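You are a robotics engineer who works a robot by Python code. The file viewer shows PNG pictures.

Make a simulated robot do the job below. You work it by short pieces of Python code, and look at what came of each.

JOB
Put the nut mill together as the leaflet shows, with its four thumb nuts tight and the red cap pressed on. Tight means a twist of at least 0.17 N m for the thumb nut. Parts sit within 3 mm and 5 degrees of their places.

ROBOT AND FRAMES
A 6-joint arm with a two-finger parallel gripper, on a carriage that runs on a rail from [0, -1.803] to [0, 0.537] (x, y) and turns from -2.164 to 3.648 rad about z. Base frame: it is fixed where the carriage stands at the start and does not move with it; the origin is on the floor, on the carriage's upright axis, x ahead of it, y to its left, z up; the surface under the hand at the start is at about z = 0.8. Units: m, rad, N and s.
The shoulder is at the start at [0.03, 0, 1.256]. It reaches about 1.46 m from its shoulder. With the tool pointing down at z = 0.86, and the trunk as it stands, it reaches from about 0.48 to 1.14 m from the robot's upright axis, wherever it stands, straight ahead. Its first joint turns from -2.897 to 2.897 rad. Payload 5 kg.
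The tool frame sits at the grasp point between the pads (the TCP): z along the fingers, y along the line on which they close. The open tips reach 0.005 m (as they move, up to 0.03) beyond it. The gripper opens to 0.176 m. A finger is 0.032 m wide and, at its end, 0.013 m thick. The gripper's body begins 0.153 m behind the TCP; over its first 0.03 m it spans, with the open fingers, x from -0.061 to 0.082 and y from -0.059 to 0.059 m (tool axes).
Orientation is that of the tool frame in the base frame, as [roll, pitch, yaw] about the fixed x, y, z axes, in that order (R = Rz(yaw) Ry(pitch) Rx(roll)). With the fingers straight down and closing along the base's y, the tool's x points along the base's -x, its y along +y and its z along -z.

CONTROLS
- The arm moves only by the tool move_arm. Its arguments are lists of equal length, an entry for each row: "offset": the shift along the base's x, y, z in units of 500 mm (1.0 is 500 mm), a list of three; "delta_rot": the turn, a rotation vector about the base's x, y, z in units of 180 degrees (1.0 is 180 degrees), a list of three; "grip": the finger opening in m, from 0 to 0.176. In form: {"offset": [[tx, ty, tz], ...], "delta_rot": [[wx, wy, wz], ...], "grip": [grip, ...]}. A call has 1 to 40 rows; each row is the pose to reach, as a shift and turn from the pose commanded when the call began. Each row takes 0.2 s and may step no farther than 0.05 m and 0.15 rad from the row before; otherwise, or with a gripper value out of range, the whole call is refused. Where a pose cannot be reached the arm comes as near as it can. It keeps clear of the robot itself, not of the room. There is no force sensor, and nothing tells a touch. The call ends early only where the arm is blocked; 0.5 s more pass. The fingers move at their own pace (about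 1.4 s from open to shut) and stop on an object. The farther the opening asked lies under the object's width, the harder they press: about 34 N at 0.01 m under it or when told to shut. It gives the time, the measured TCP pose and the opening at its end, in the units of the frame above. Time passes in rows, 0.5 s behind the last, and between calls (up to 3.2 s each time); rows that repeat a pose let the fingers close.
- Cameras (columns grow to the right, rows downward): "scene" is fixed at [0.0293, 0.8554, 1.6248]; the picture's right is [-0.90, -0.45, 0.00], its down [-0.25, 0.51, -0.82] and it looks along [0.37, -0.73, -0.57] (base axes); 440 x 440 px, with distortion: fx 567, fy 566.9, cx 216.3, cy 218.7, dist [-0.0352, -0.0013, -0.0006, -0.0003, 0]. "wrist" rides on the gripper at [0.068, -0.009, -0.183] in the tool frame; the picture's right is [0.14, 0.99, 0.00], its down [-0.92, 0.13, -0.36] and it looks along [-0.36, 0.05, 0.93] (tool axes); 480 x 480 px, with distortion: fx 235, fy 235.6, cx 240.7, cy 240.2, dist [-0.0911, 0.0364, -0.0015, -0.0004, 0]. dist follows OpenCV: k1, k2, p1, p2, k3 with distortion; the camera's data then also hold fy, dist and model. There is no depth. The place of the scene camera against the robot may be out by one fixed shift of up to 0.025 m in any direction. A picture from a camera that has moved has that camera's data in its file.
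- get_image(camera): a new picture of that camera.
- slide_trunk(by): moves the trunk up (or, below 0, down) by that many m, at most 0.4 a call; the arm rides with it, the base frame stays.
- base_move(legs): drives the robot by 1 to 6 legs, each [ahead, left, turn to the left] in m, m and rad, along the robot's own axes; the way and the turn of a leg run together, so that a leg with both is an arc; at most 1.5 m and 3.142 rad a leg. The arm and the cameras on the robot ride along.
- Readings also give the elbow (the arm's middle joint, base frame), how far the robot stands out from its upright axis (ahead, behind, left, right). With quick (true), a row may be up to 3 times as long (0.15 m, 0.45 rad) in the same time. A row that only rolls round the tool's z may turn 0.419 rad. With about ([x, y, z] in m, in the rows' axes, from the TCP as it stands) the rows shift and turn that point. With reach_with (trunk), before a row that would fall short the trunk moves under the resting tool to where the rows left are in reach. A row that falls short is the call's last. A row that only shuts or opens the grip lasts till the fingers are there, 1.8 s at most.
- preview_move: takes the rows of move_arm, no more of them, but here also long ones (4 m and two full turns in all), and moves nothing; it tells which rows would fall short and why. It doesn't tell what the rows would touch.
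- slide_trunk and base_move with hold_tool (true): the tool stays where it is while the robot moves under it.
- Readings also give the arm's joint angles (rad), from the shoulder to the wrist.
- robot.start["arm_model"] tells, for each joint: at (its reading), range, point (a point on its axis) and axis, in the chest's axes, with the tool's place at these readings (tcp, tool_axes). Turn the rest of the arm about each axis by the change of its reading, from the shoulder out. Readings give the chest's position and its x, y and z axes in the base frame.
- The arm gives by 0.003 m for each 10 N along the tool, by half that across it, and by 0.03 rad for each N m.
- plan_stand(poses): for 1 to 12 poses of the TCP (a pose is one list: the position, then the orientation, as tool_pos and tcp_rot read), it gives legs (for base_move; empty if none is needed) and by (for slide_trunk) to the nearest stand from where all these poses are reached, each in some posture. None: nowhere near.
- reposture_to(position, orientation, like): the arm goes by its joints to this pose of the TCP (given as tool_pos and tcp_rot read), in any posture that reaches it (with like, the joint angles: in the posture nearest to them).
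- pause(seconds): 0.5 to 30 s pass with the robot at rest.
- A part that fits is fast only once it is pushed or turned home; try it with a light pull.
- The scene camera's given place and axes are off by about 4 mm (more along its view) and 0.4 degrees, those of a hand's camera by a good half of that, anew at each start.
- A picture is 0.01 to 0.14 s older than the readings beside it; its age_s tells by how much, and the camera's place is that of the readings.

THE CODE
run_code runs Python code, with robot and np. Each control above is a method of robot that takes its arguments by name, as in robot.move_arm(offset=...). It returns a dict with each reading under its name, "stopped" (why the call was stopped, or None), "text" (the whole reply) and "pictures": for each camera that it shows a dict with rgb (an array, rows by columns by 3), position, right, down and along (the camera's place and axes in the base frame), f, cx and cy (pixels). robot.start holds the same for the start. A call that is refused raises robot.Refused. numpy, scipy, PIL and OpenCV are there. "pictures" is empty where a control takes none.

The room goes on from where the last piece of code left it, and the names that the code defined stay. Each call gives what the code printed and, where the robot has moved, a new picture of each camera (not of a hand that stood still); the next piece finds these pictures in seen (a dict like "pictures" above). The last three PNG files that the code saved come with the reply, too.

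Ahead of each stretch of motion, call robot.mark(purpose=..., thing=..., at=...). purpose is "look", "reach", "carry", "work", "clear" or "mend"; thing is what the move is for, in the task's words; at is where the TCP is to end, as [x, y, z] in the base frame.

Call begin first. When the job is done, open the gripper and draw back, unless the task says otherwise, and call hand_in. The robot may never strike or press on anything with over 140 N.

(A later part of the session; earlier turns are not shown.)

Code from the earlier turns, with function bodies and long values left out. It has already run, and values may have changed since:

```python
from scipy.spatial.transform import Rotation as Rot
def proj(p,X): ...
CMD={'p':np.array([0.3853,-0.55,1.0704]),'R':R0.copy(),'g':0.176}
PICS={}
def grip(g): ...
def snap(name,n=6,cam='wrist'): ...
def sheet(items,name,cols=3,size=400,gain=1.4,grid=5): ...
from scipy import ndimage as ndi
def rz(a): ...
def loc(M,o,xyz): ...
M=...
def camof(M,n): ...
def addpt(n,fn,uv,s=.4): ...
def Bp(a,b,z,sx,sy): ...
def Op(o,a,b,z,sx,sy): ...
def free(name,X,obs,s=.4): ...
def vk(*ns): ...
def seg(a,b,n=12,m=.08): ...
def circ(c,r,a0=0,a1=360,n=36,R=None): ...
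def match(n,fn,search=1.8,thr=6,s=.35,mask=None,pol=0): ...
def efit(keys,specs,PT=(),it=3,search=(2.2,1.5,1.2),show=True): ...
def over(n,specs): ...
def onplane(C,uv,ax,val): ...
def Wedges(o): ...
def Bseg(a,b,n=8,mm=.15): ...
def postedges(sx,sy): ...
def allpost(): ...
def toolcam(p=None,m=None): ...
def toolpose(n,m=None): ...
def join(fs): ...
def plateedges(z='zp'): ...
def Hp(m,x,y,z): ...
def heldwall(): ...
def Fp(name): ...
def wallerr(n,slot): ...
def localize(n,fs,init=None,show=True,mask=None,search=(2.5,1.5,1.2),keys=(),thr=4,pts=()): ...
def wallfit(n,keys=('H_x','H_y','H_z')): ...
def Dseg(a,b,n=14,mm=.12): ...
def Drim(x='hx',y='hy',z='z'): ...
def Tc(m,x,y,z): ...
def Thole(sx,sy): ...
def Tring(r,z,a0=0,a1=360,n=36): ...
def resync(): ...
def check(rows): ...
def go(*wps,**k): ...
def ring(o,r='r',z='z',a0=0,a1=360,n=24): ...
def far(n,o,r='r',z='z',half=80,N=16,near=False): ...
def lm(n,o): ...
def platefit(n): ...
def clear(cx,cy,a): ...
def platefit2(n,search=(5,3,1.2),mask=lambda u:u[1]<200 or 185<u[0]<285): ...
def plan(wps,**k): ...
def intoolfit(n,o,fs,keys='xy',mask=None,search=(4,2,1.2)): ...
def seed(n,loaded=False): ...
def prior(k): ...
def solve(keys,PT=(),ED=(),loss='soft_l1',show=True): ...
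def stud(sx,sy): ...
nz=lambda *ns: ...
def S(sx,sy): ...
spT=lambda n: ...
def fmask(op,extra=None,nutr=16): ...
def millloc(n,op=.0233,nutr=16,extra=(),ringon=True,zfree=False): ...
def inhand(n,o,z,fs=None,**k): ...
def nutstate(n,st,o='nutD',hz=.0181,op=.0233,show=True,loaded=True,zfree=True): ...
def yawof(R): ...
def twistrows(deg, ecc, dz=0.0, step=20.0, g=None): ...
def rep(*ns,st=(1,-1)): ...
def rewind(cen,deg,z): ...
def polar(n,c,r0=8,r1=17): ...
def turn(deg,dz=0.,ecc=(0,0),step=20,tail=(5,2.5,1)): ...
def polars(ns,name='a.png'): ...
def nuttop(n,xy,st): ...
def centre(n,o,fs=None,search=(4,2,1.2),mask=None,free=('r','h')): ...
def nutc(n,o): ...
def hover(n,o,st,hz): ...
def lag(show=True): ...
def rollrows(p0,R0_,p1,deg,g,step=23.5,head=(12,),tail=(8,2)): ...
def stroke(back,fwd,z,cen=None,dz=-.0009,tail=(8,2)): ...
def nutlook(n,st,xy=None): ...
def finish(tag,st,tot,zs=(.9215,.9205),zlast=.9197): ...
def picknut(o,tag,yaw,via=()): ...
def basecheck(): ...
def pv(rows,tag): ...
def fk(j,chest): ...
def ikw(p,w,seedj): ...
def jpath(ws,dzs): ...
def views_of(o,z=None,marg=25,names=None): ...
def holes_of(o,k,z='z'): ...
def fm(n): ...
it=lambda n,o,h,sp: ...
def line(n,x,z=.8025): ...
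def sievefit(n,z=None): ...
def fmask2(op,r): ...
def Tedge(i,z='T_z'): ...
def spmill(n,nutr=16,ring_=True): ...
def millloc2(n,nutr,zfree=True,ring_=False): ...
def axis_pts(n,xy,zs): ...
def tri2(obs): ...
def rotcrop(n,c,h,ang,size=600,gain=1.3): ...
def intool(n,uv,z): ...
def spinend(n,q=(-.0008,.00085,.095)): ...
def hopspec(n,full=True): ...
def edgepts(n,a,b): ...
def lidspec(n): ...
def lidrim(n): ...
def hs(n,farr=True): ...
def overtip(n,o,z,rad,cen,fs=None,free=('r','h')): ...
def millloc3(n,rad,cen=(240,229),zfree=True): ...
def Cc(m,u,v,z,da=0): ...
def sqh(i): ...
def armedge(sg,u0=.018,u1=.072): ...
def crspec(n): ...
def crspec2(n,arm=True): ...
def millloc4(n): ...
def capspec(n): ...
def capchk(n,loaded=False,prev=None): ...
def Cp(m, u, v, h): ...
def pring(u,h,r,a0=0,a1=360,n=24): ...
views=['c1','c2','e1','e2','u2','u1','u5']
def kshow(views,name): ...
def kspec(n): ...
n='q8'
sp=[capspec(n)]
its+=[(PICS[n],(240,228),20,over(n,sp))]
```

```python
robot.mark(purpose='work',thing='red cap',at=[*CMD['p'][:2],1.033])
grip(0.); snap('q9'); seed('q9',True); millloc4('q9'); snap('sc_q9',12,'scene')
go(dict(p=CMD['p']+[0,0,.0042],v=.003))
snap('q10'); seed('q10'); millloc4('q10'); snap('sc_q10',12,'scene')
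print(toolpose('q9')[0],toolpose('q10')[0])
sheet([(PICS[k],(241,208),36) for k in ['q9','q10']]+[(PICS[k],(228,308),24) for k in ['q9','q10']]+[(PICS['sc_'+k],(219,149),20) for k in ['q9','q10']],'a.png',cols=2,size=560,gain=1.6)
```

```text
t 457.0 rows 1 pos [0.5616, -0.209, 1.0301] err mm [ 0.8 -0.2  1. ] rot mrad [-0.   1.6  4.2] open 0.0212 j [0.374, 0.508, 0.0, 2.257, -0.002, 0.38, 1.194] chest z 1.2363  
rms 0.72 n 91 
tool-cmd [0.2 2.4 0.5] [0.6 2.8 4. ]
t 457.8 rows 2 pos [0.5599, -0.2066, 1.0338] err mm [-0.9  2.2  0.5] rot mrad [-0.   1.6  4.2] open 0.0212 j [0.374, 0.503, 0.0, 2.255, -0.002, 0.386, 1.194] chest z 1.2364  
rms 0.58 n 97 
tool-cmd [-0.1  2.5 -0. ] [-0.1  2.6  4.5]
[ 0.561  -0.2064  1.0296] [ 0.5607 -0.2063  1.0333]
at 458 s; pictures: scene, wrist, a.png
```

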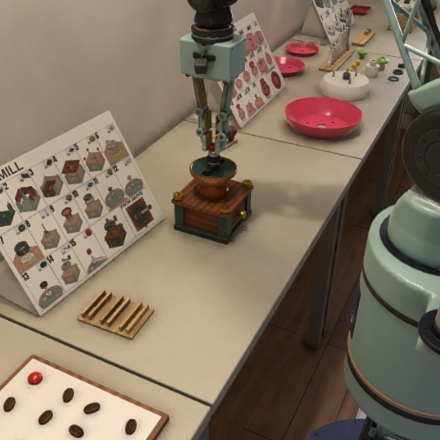

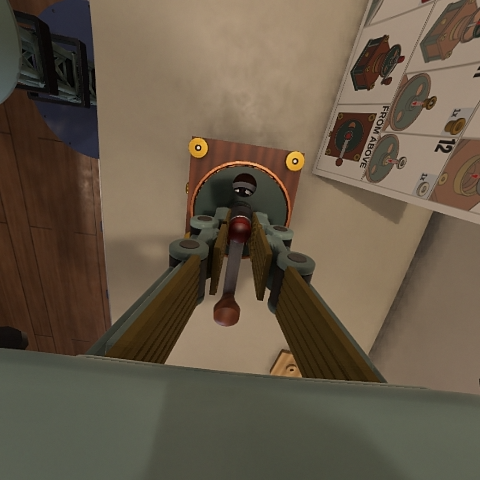

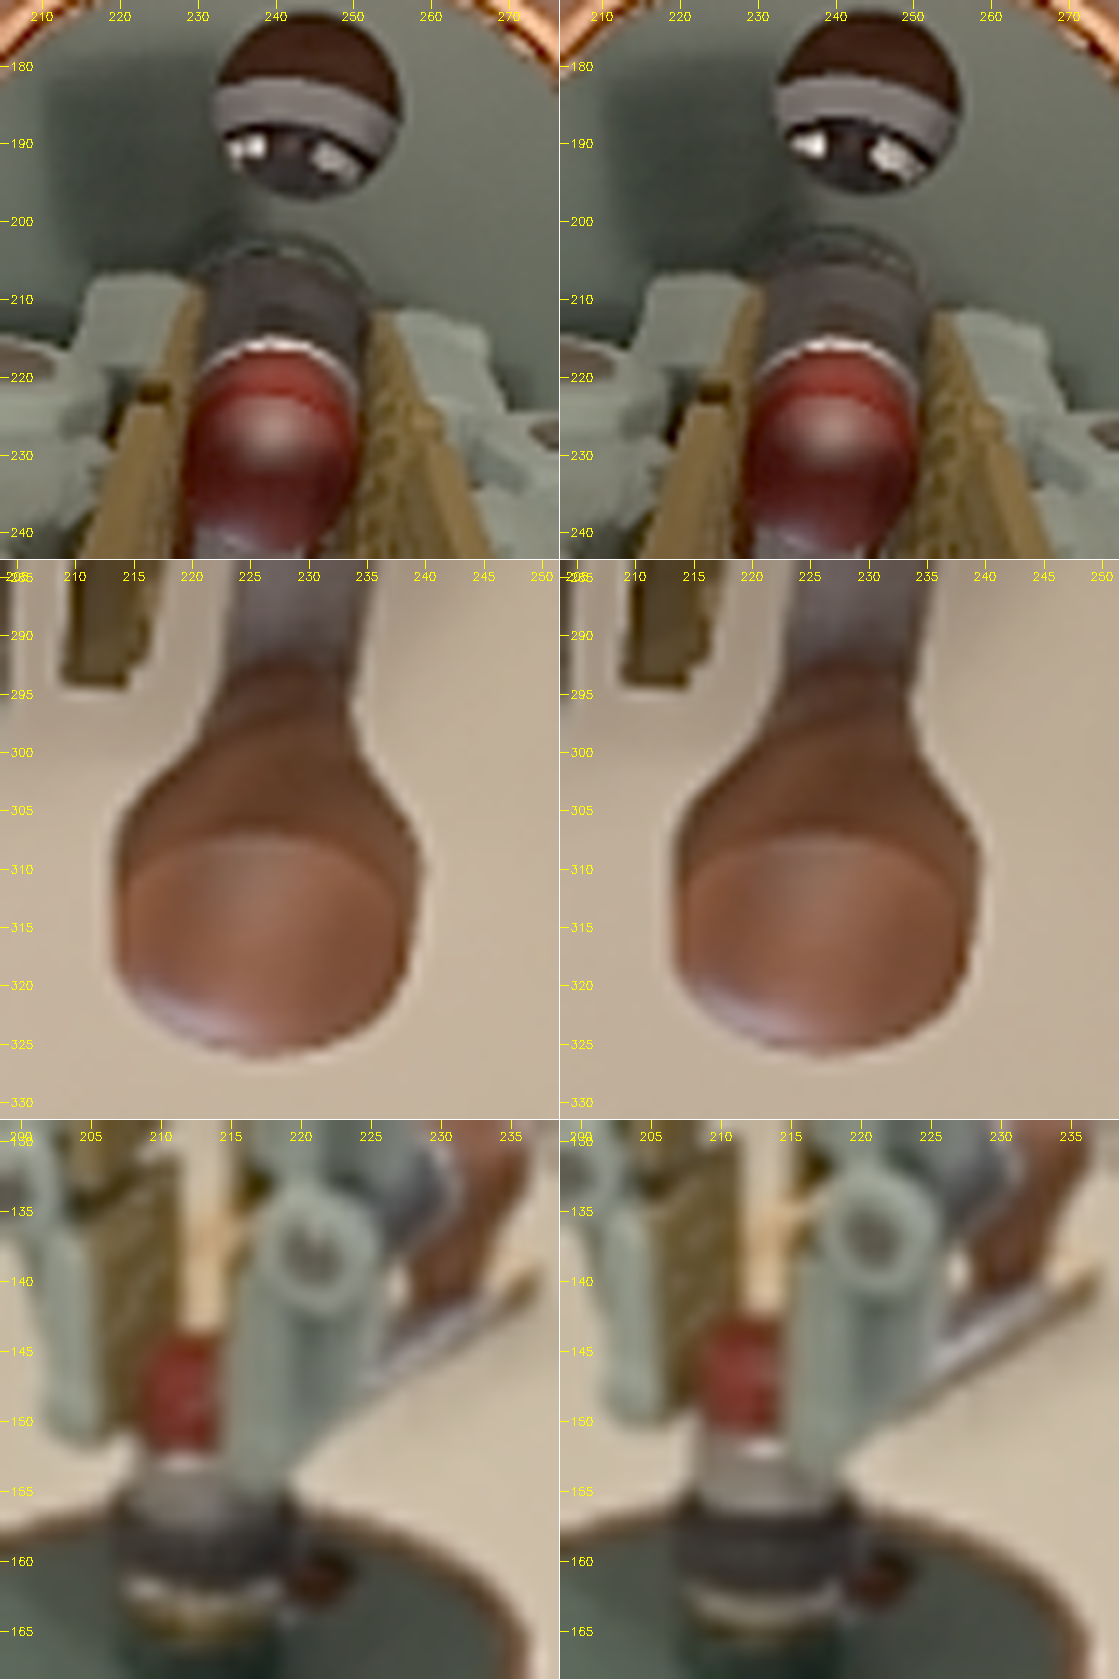

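```python
foot=np.array([.5615,-.2063,.895])-np.array([0,.0025,0])
def tiltpose(phi,dz,p0,R0_):
    Q=Rot.from_rotvec([-np.radians(phi),0,0]).as_matrix(); return foot+Q@(p0-foot)+[0,0,dz],Q@R0_
P0,Rr0=CMD['p'].copy(),CMD['R'].copy()
a,Ra=tiltpose(2.1,-.001,P0,Rr0); b,Rb=tiltpose(1.6,-.0045,P0,Rr0)
a[0]+=.0006; b[0]+=.0006
go(dict(p=a,R=Ra,v=.003),dict(p=b,R=Rb,v=.003),rad=0)
def state(n,loaded=False,cy=-.206,pitch=.05):
    snap(n); seed(n,loaded); millloc4(n); mk=fmask(PICS[n]['read']['opening'],nutr=0)
    M.update(hop_x=.5614,hop_y=-.2056,hop_z=.9600,hop_r=.0565,lid_x=.5612,lid_y=-.2052,lid_z=.958,lid_a=np.pi/2,lid_r=.0521)
    s1=[(n,ring('hop',a0=-10,a1=195,n=30),dict(mask=mk))]; efit(['hop_x','hop_y'],s1,search=(1.2,1,.8),show=False)
    s2=[(n,join([ring('lid',a0=-10,a1=195,n=30)]),dict(mask=mk)),(n,holes_of('lid',2)[0],dict(mask=mk))]; efit(['lid_x','lid_y','lid_a'],s2,search=(1.2,1,.8),show=False)
    print(n,'hopper',np.round([M['hop_x'],M['hop_y']],4),'lid',np.round([M['lid_x'],M['lid_y']],4),np.degrees(M['lid_a']).round(1))
    M.update(cap_x=.5616,cap_y=cy); s3=[capspec(n)]; efit(['cap_x','cap_y'],s3,search=(2,1.2,.8),show=False); print('cap',np.round([M['cap_x'],M['cap_y']],4))
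    M.update(cr_x=M['cap_x'],cr_y=M['cap_y'],cr_z=1.0008,cr_p=pitch,cr_a=np.radians(-90.9))
    s4=[(n,kspec(n)[1],dict(thr=3)),(n,pring(0,0,.0122,120,250,12),dict(mask=mk))]
    efit(['cr_x','cr_y','cr_a','cr_p'],s4,search=(2,1.2,.8),show=False); print('crank',[round(M[k],4) for k in ['cr_x','cr_y','cr_z']],np.degrees([M['cr_a'],M['cr_p']]).round(1))
    C=camof(M,n); s=snap('sc_'+n,12,'scene')
    sheet([(PICS[n],proj(C,Fp('lid')(M)).ravel(),58,np.vstack([over(n,s1),over(n,s2)])),(PICS[n],proj(C,Fp('cap')(M)).ravel(),20,np.vstack([over(n,s3),over(n,s4)])),(PICS[n],proj(C,Cp(M,M['kn_u'],0.,M['kn_h'])).ravel(),20,over(n,s4)),(s,(219,149),24)],'a.png',cols=4,size=470,gain=1.5)
state('q11',True,cy=-.205,pitch=.03)
```

```text
t 458.9 rows 4 pos [0.5613, -0.2055, 1.0293] err mm [-0.1 -0.6  0.6] rot mrad [0.9 0.6 6.2] open 0.0212 j [0.354, 0.504, 0.0, 2.265, -0.07, 0.363, 1.278] chest z 1.2364  
rms 0.65 n 97 
tool-cmd [0.2 1.5 0.3] [2.1 0.3 5.6]
q11 hopper [ 0.5617 -0.2063] lid [ 0.561  -0.2043] 89.5
cap [ 0.562  -0.2057]
crank [np.float64(0.5623), np.float64(-0.2057), 1.0008] [-90.9   3.6]
at 459 s; pictures: scene, wrist, a.png
```

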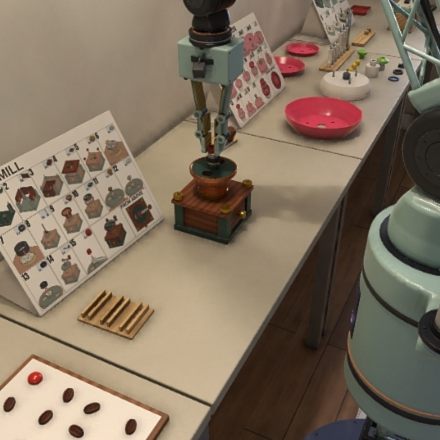

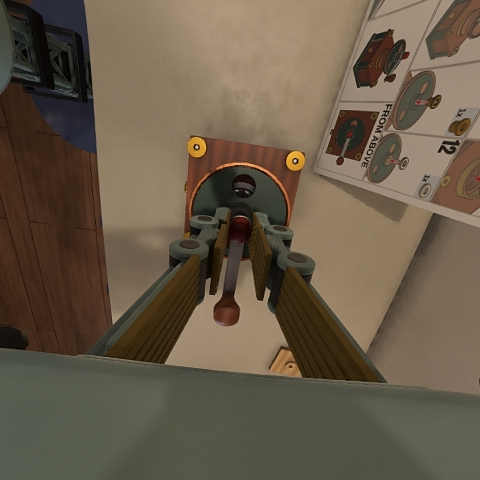

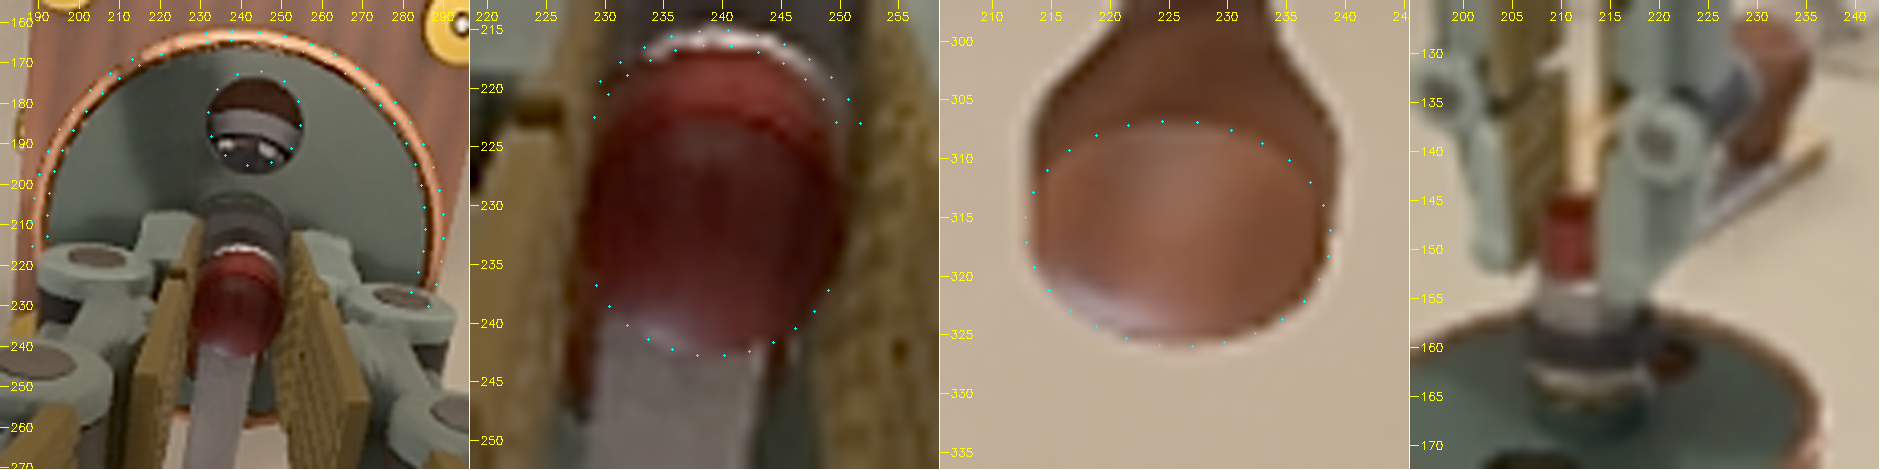

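```python
def lidhole(n):
    M.update(lh_x=.5613,lh_y=-.206+.0324,lh_z=.958,lh_r=.0123); s=[(n,ring('lh',n=24),{})]
    efit(['lh_x','lh_y','lh_r'],s,search=(2,1.2,.8),show=False); print(n,'lid from hole',round(M['lh_x'],4),round(M['lh_y']-.0324,4),round(M['lh_r'],4)); return over(n,s)
its=[]
for n in ['c4','c7','q7','q8','q10','q11']:
    pts=lidhole(n); its.append((PICS[n],pts.mean(0)-[0,6],24,pts))
sheet(its,'a.png',cols=3,size=480,gain=1.4)
```

```text
c4 lid from hole 0.5621 -0.2069 0.013
c7 lid from hole 0.562 -0.2069 0.013
q7 lid from hole 0.5618 -0.2069 0.0129
q8 lid from hole 0.5618 -0.207 0.013
q10 lid from hole 0.5617 -0.2071 0.013
q11 lid from hole 0.5616 -0.2065 0.0129
at 459 s; pictures: a.png
```

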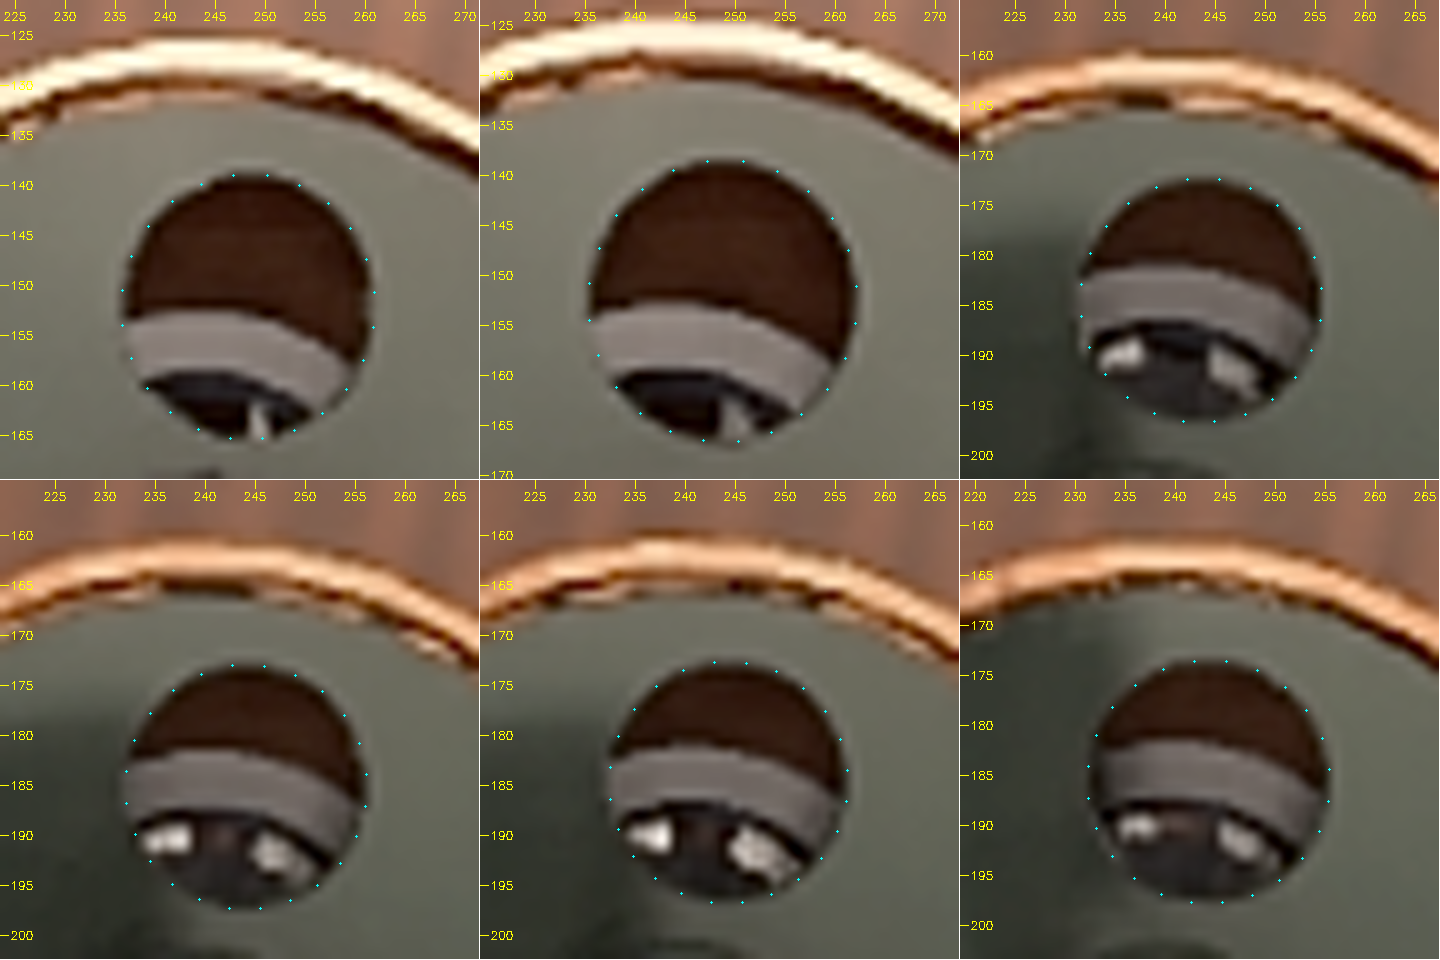

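```python
a,Ra=tiltpose(2.95,-.0040,P0,Rr0); a[0]+=.0005
go(dict(p=a,R=Ra,v=.003))
snap('q12'); seed('q12',True); millloc4('q12'); lidhole('q12')
robot.mark(purpose='clear',thing='red cap',at=[*CMD['p'][:2],1.12])
grip(.045)
state('q13',cy=-.206,pitch=.06); pts=lidhole('q13')
```

```text
t 459.5 rows 2 pos [0.5604, -0.2032, 1.028] err mm [-0.9 -1.5 -1.1] rot mrad [ 0.5  0.6 -1.8] open 0.0212 j [0.337, 0.503, 0.0, 2.272, -0.138, 0.353, 1.365] chest z 1.2364  
rms 0.79 n 93 
tool-cmd [0.4 0.6 0.1] [ 0.6  1.8 -1.4]
q12 lid from hole 0.5618 -0.2061 0.0129
t 460.6 rows 1 pos [0.5605, -0.2033, 1.0279] err mm [-0.8 -1.6 -1.2] rot mrad [ 3.5  2.6 -2.9] open 0.045 j [0.337, 0.503, 0.0, 2.272, -0.134, 0.356, 1.36] chest z 1.2363  
rms 0.77 n 92 
tool-cmd [0.5 0.5 0. ] [ 1.9  2.9 -1.9]
q13 hopper [ 0.5619 -0.2066] lid [ 0.561  -0.2049] 88.6
cap [ 0.5622 -0.207 ]
crank [np.float64(0.5609), np.float64(-0.2076), 1.0008] [-90.3   4.9]
q13 lid from hole 0.5619 -0.2064 0.0129
at 461 s; pictures: scene, wrist, a.png
```

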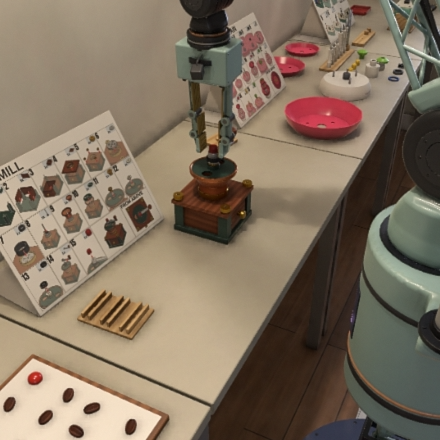

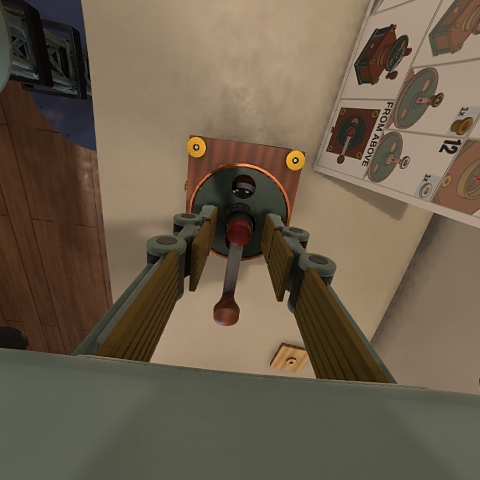

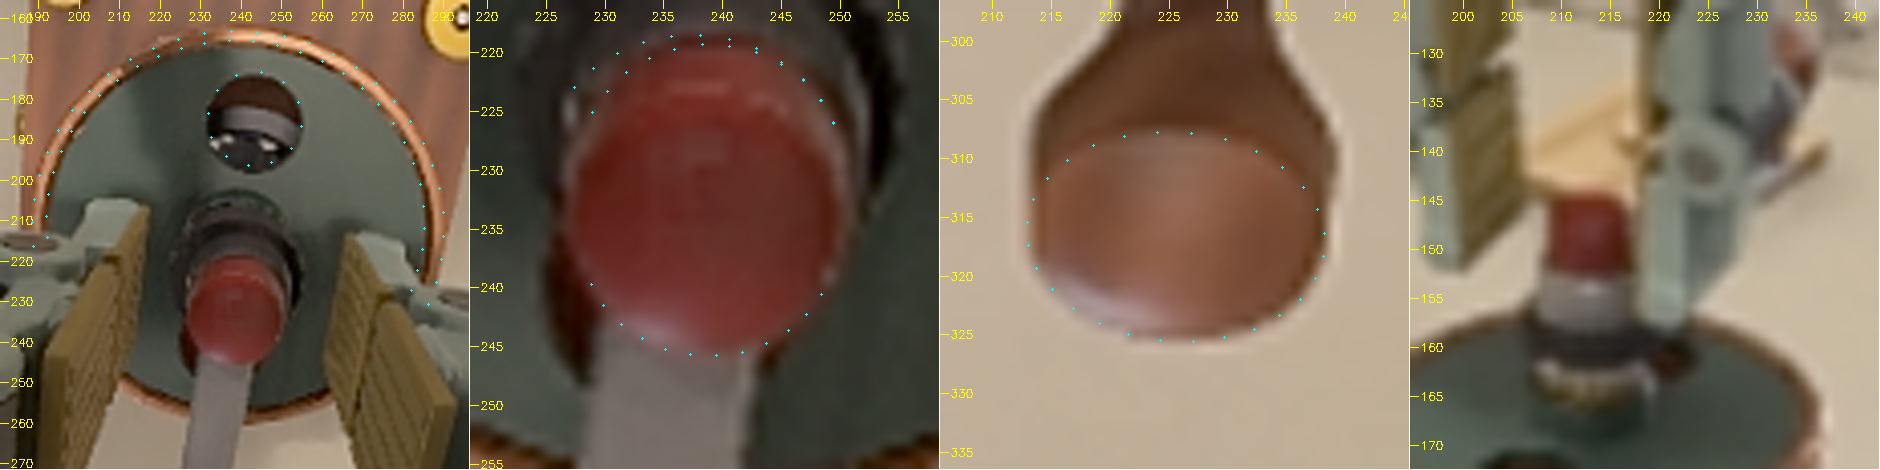

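```python
p=CMD['p']; tg=np.array([.50,-.215,1.15])
robot.mark(purpose='clear',thing='nut mill',at=tg.tolist())
go(dict(p=[p[0],p[1]+.001,1.085],v=.025),dict(p=tg,yaw=-90),rad=.02)
n='f1'; snap(n,10); seed(n); s=snap('sc_f1',20,'scene')
sheet([(PICS[n],(290,205),75),(s,(213,183),64)],'a.png',cols=2,size=850,gain=1.4)
```

```text
t 462.5 rows 7 pos [0.4981, -0.2143, 1.1488] err mm [-1.9  0.7 -1.2] rot mrad [-3.  -4.6  0.2] open 0.045 j [0.429, 0.272, 0.0, 2.288, -0.002, 0.576, 1.143] chest z 1.2363
at 462 s; pictures: scene, wrist, a.png
```

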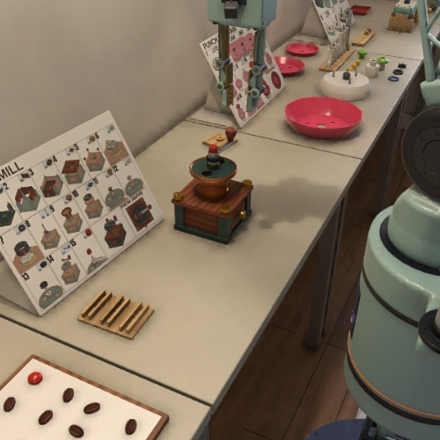

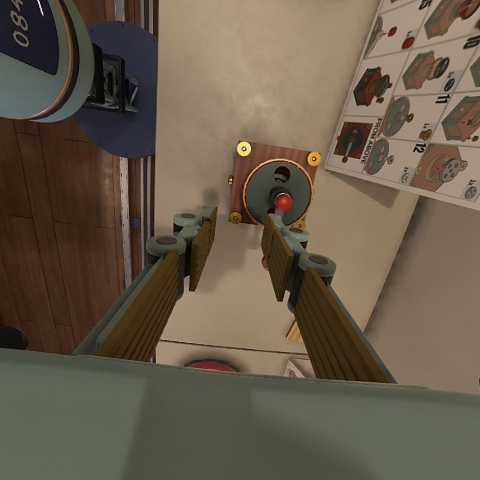

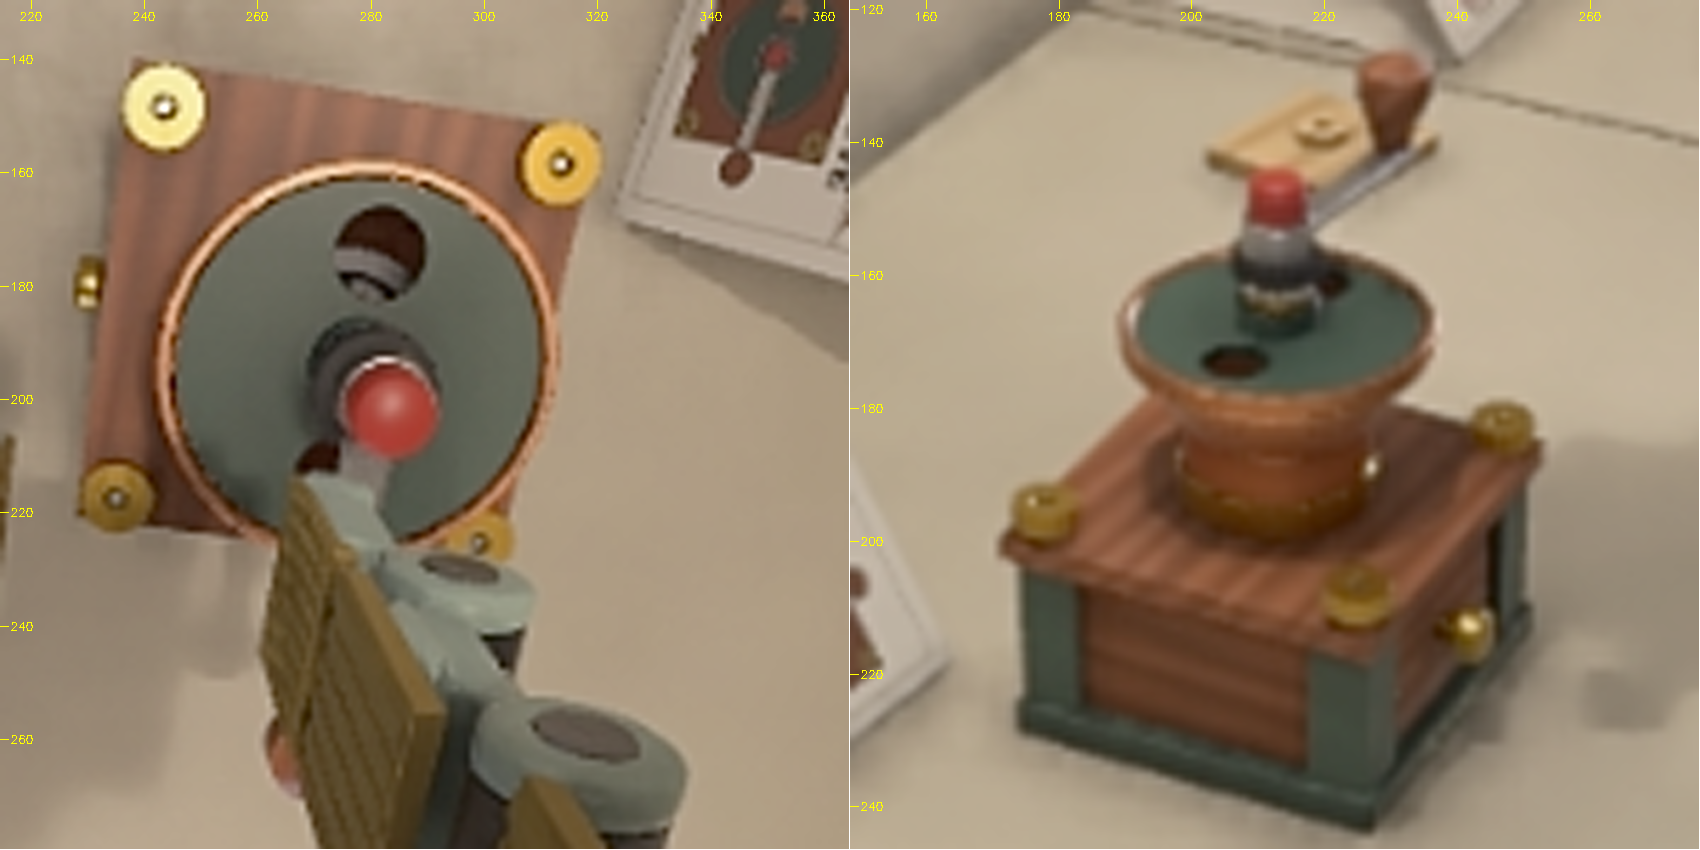

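```python
from scipy.optimize import least_squares
def shift(a,b,box):
    x0,y0,x1,y1=box; yy,xx=np.mgrid[y0:y1,x0:x1]
    ch=lambda p:(lambda f:(f[...,0]-f[...,1])/(f.sum(2))*300)(PICS[p]['f32'])
    A,B=ndi.gaussian_filter(PICS[a]['f32'].mean(2),.6),ndi.gaussian_filter(PICS[b]['f32'].mean(2),.6)
    f=lambda p:(p[2]*ndi.map_coordinates(B,[yy+p[1],xx+p[0]],order=3)+p[3]-A[yy,xx]).ravel()
    return least_squares(f,[0,0,1,0]).x[:2].round(2)
print('knob',shift('sc_q1','sc_f1',(224,131,238,144)),'arm',shift('sc_q1','sc_f1',(220,143,231,152)),'mill',shift('sc_q1','sc_f1',(175,188,235,240)))
C=camof(M,'sc_f1')
def kpix(y,z,p,a=-90.7,x=.5615):
    m=dict(M,cr_x=x,cr_y=y,cr_z=z,cr_p=np.radians(p),cr_a=np.radians(a)); return proj(C,Cp(m,.09,0.,.012)).ravel()
for p in (2,3,4,5): print(p,(kpix(-.2071,1.0008,p)-kpix(-.2083,1.0015,7.1)).round(2))
n='f1'; millloc4(n)
M.update(lh_x=.5618,lh_y=-.2064+.0324); lidhole(n)
M.update(cap_x=.5622,cap_y=-.207); s3=[capspec(n)]; efit(['cap_x','cap_y'],s3,search=(1.5,1.,.8))
sheet([(PICS['sc_q1'],(221,146),24),(PICS['sc_f1'],(221,146),24),(PICS[n],(282,198),18,over(n,s3))],'a.png',cols=3,size=600,gain=1.4)
```

```text
knob [-0.17 -1.29] arm [-0.02 -0.27] mill [ 0.02 -0.  ]
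2 [-0.26 -2.45]
3 [-0.24 -1.89]
4 [-0.22 -1.32]
5 [-0.22 -0.75]
rms 0.81 n 103 
tool-cmd [-0.2  2.2 -0.2] [-2.8 -4.1  0. ]
f1 lid from hole 0.5616 -0.2059 0.0129
rms 0.41 n 26 cap_x=562.4±0.2, cap_y=-206.6±0.2
at 462 s; pictures: a.png
```

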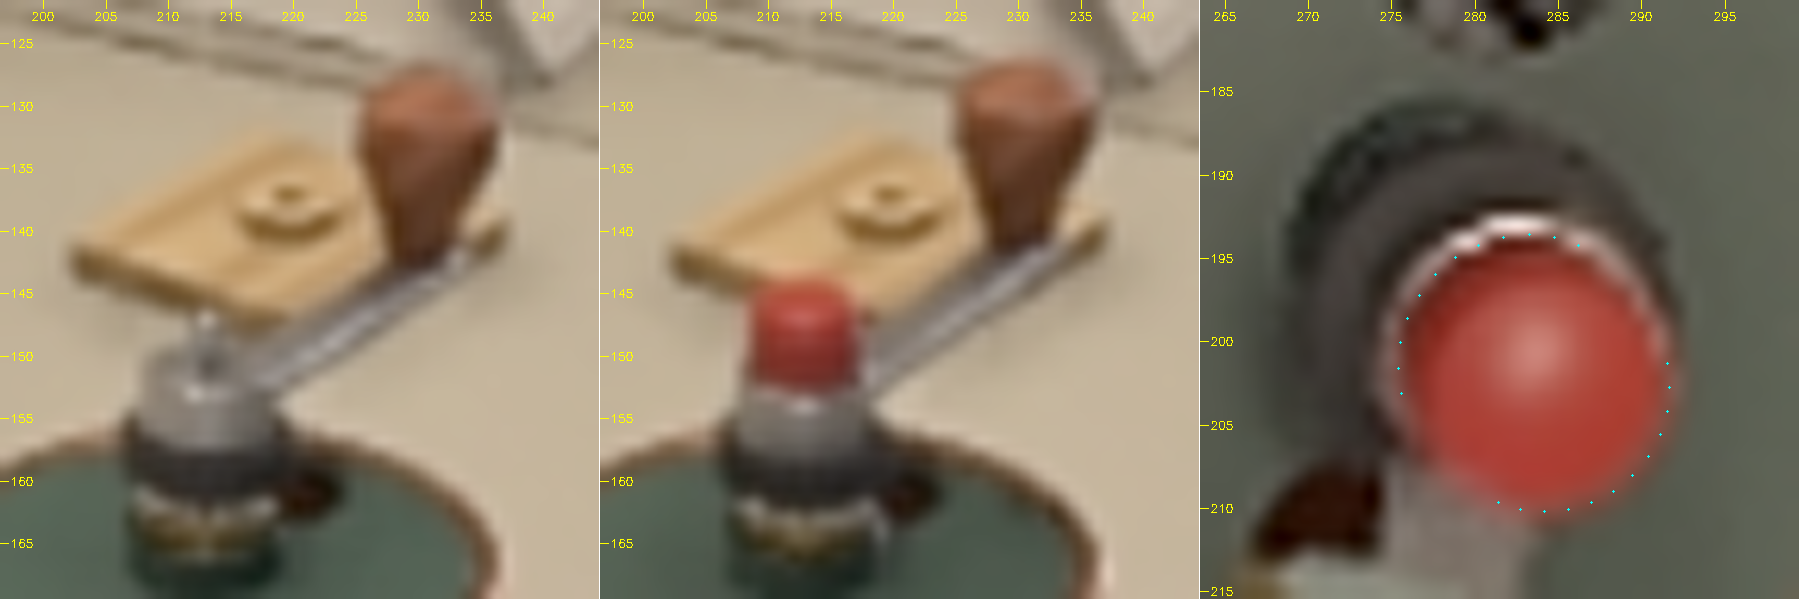

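Request:
hand_in()

```text
Handed in.
```

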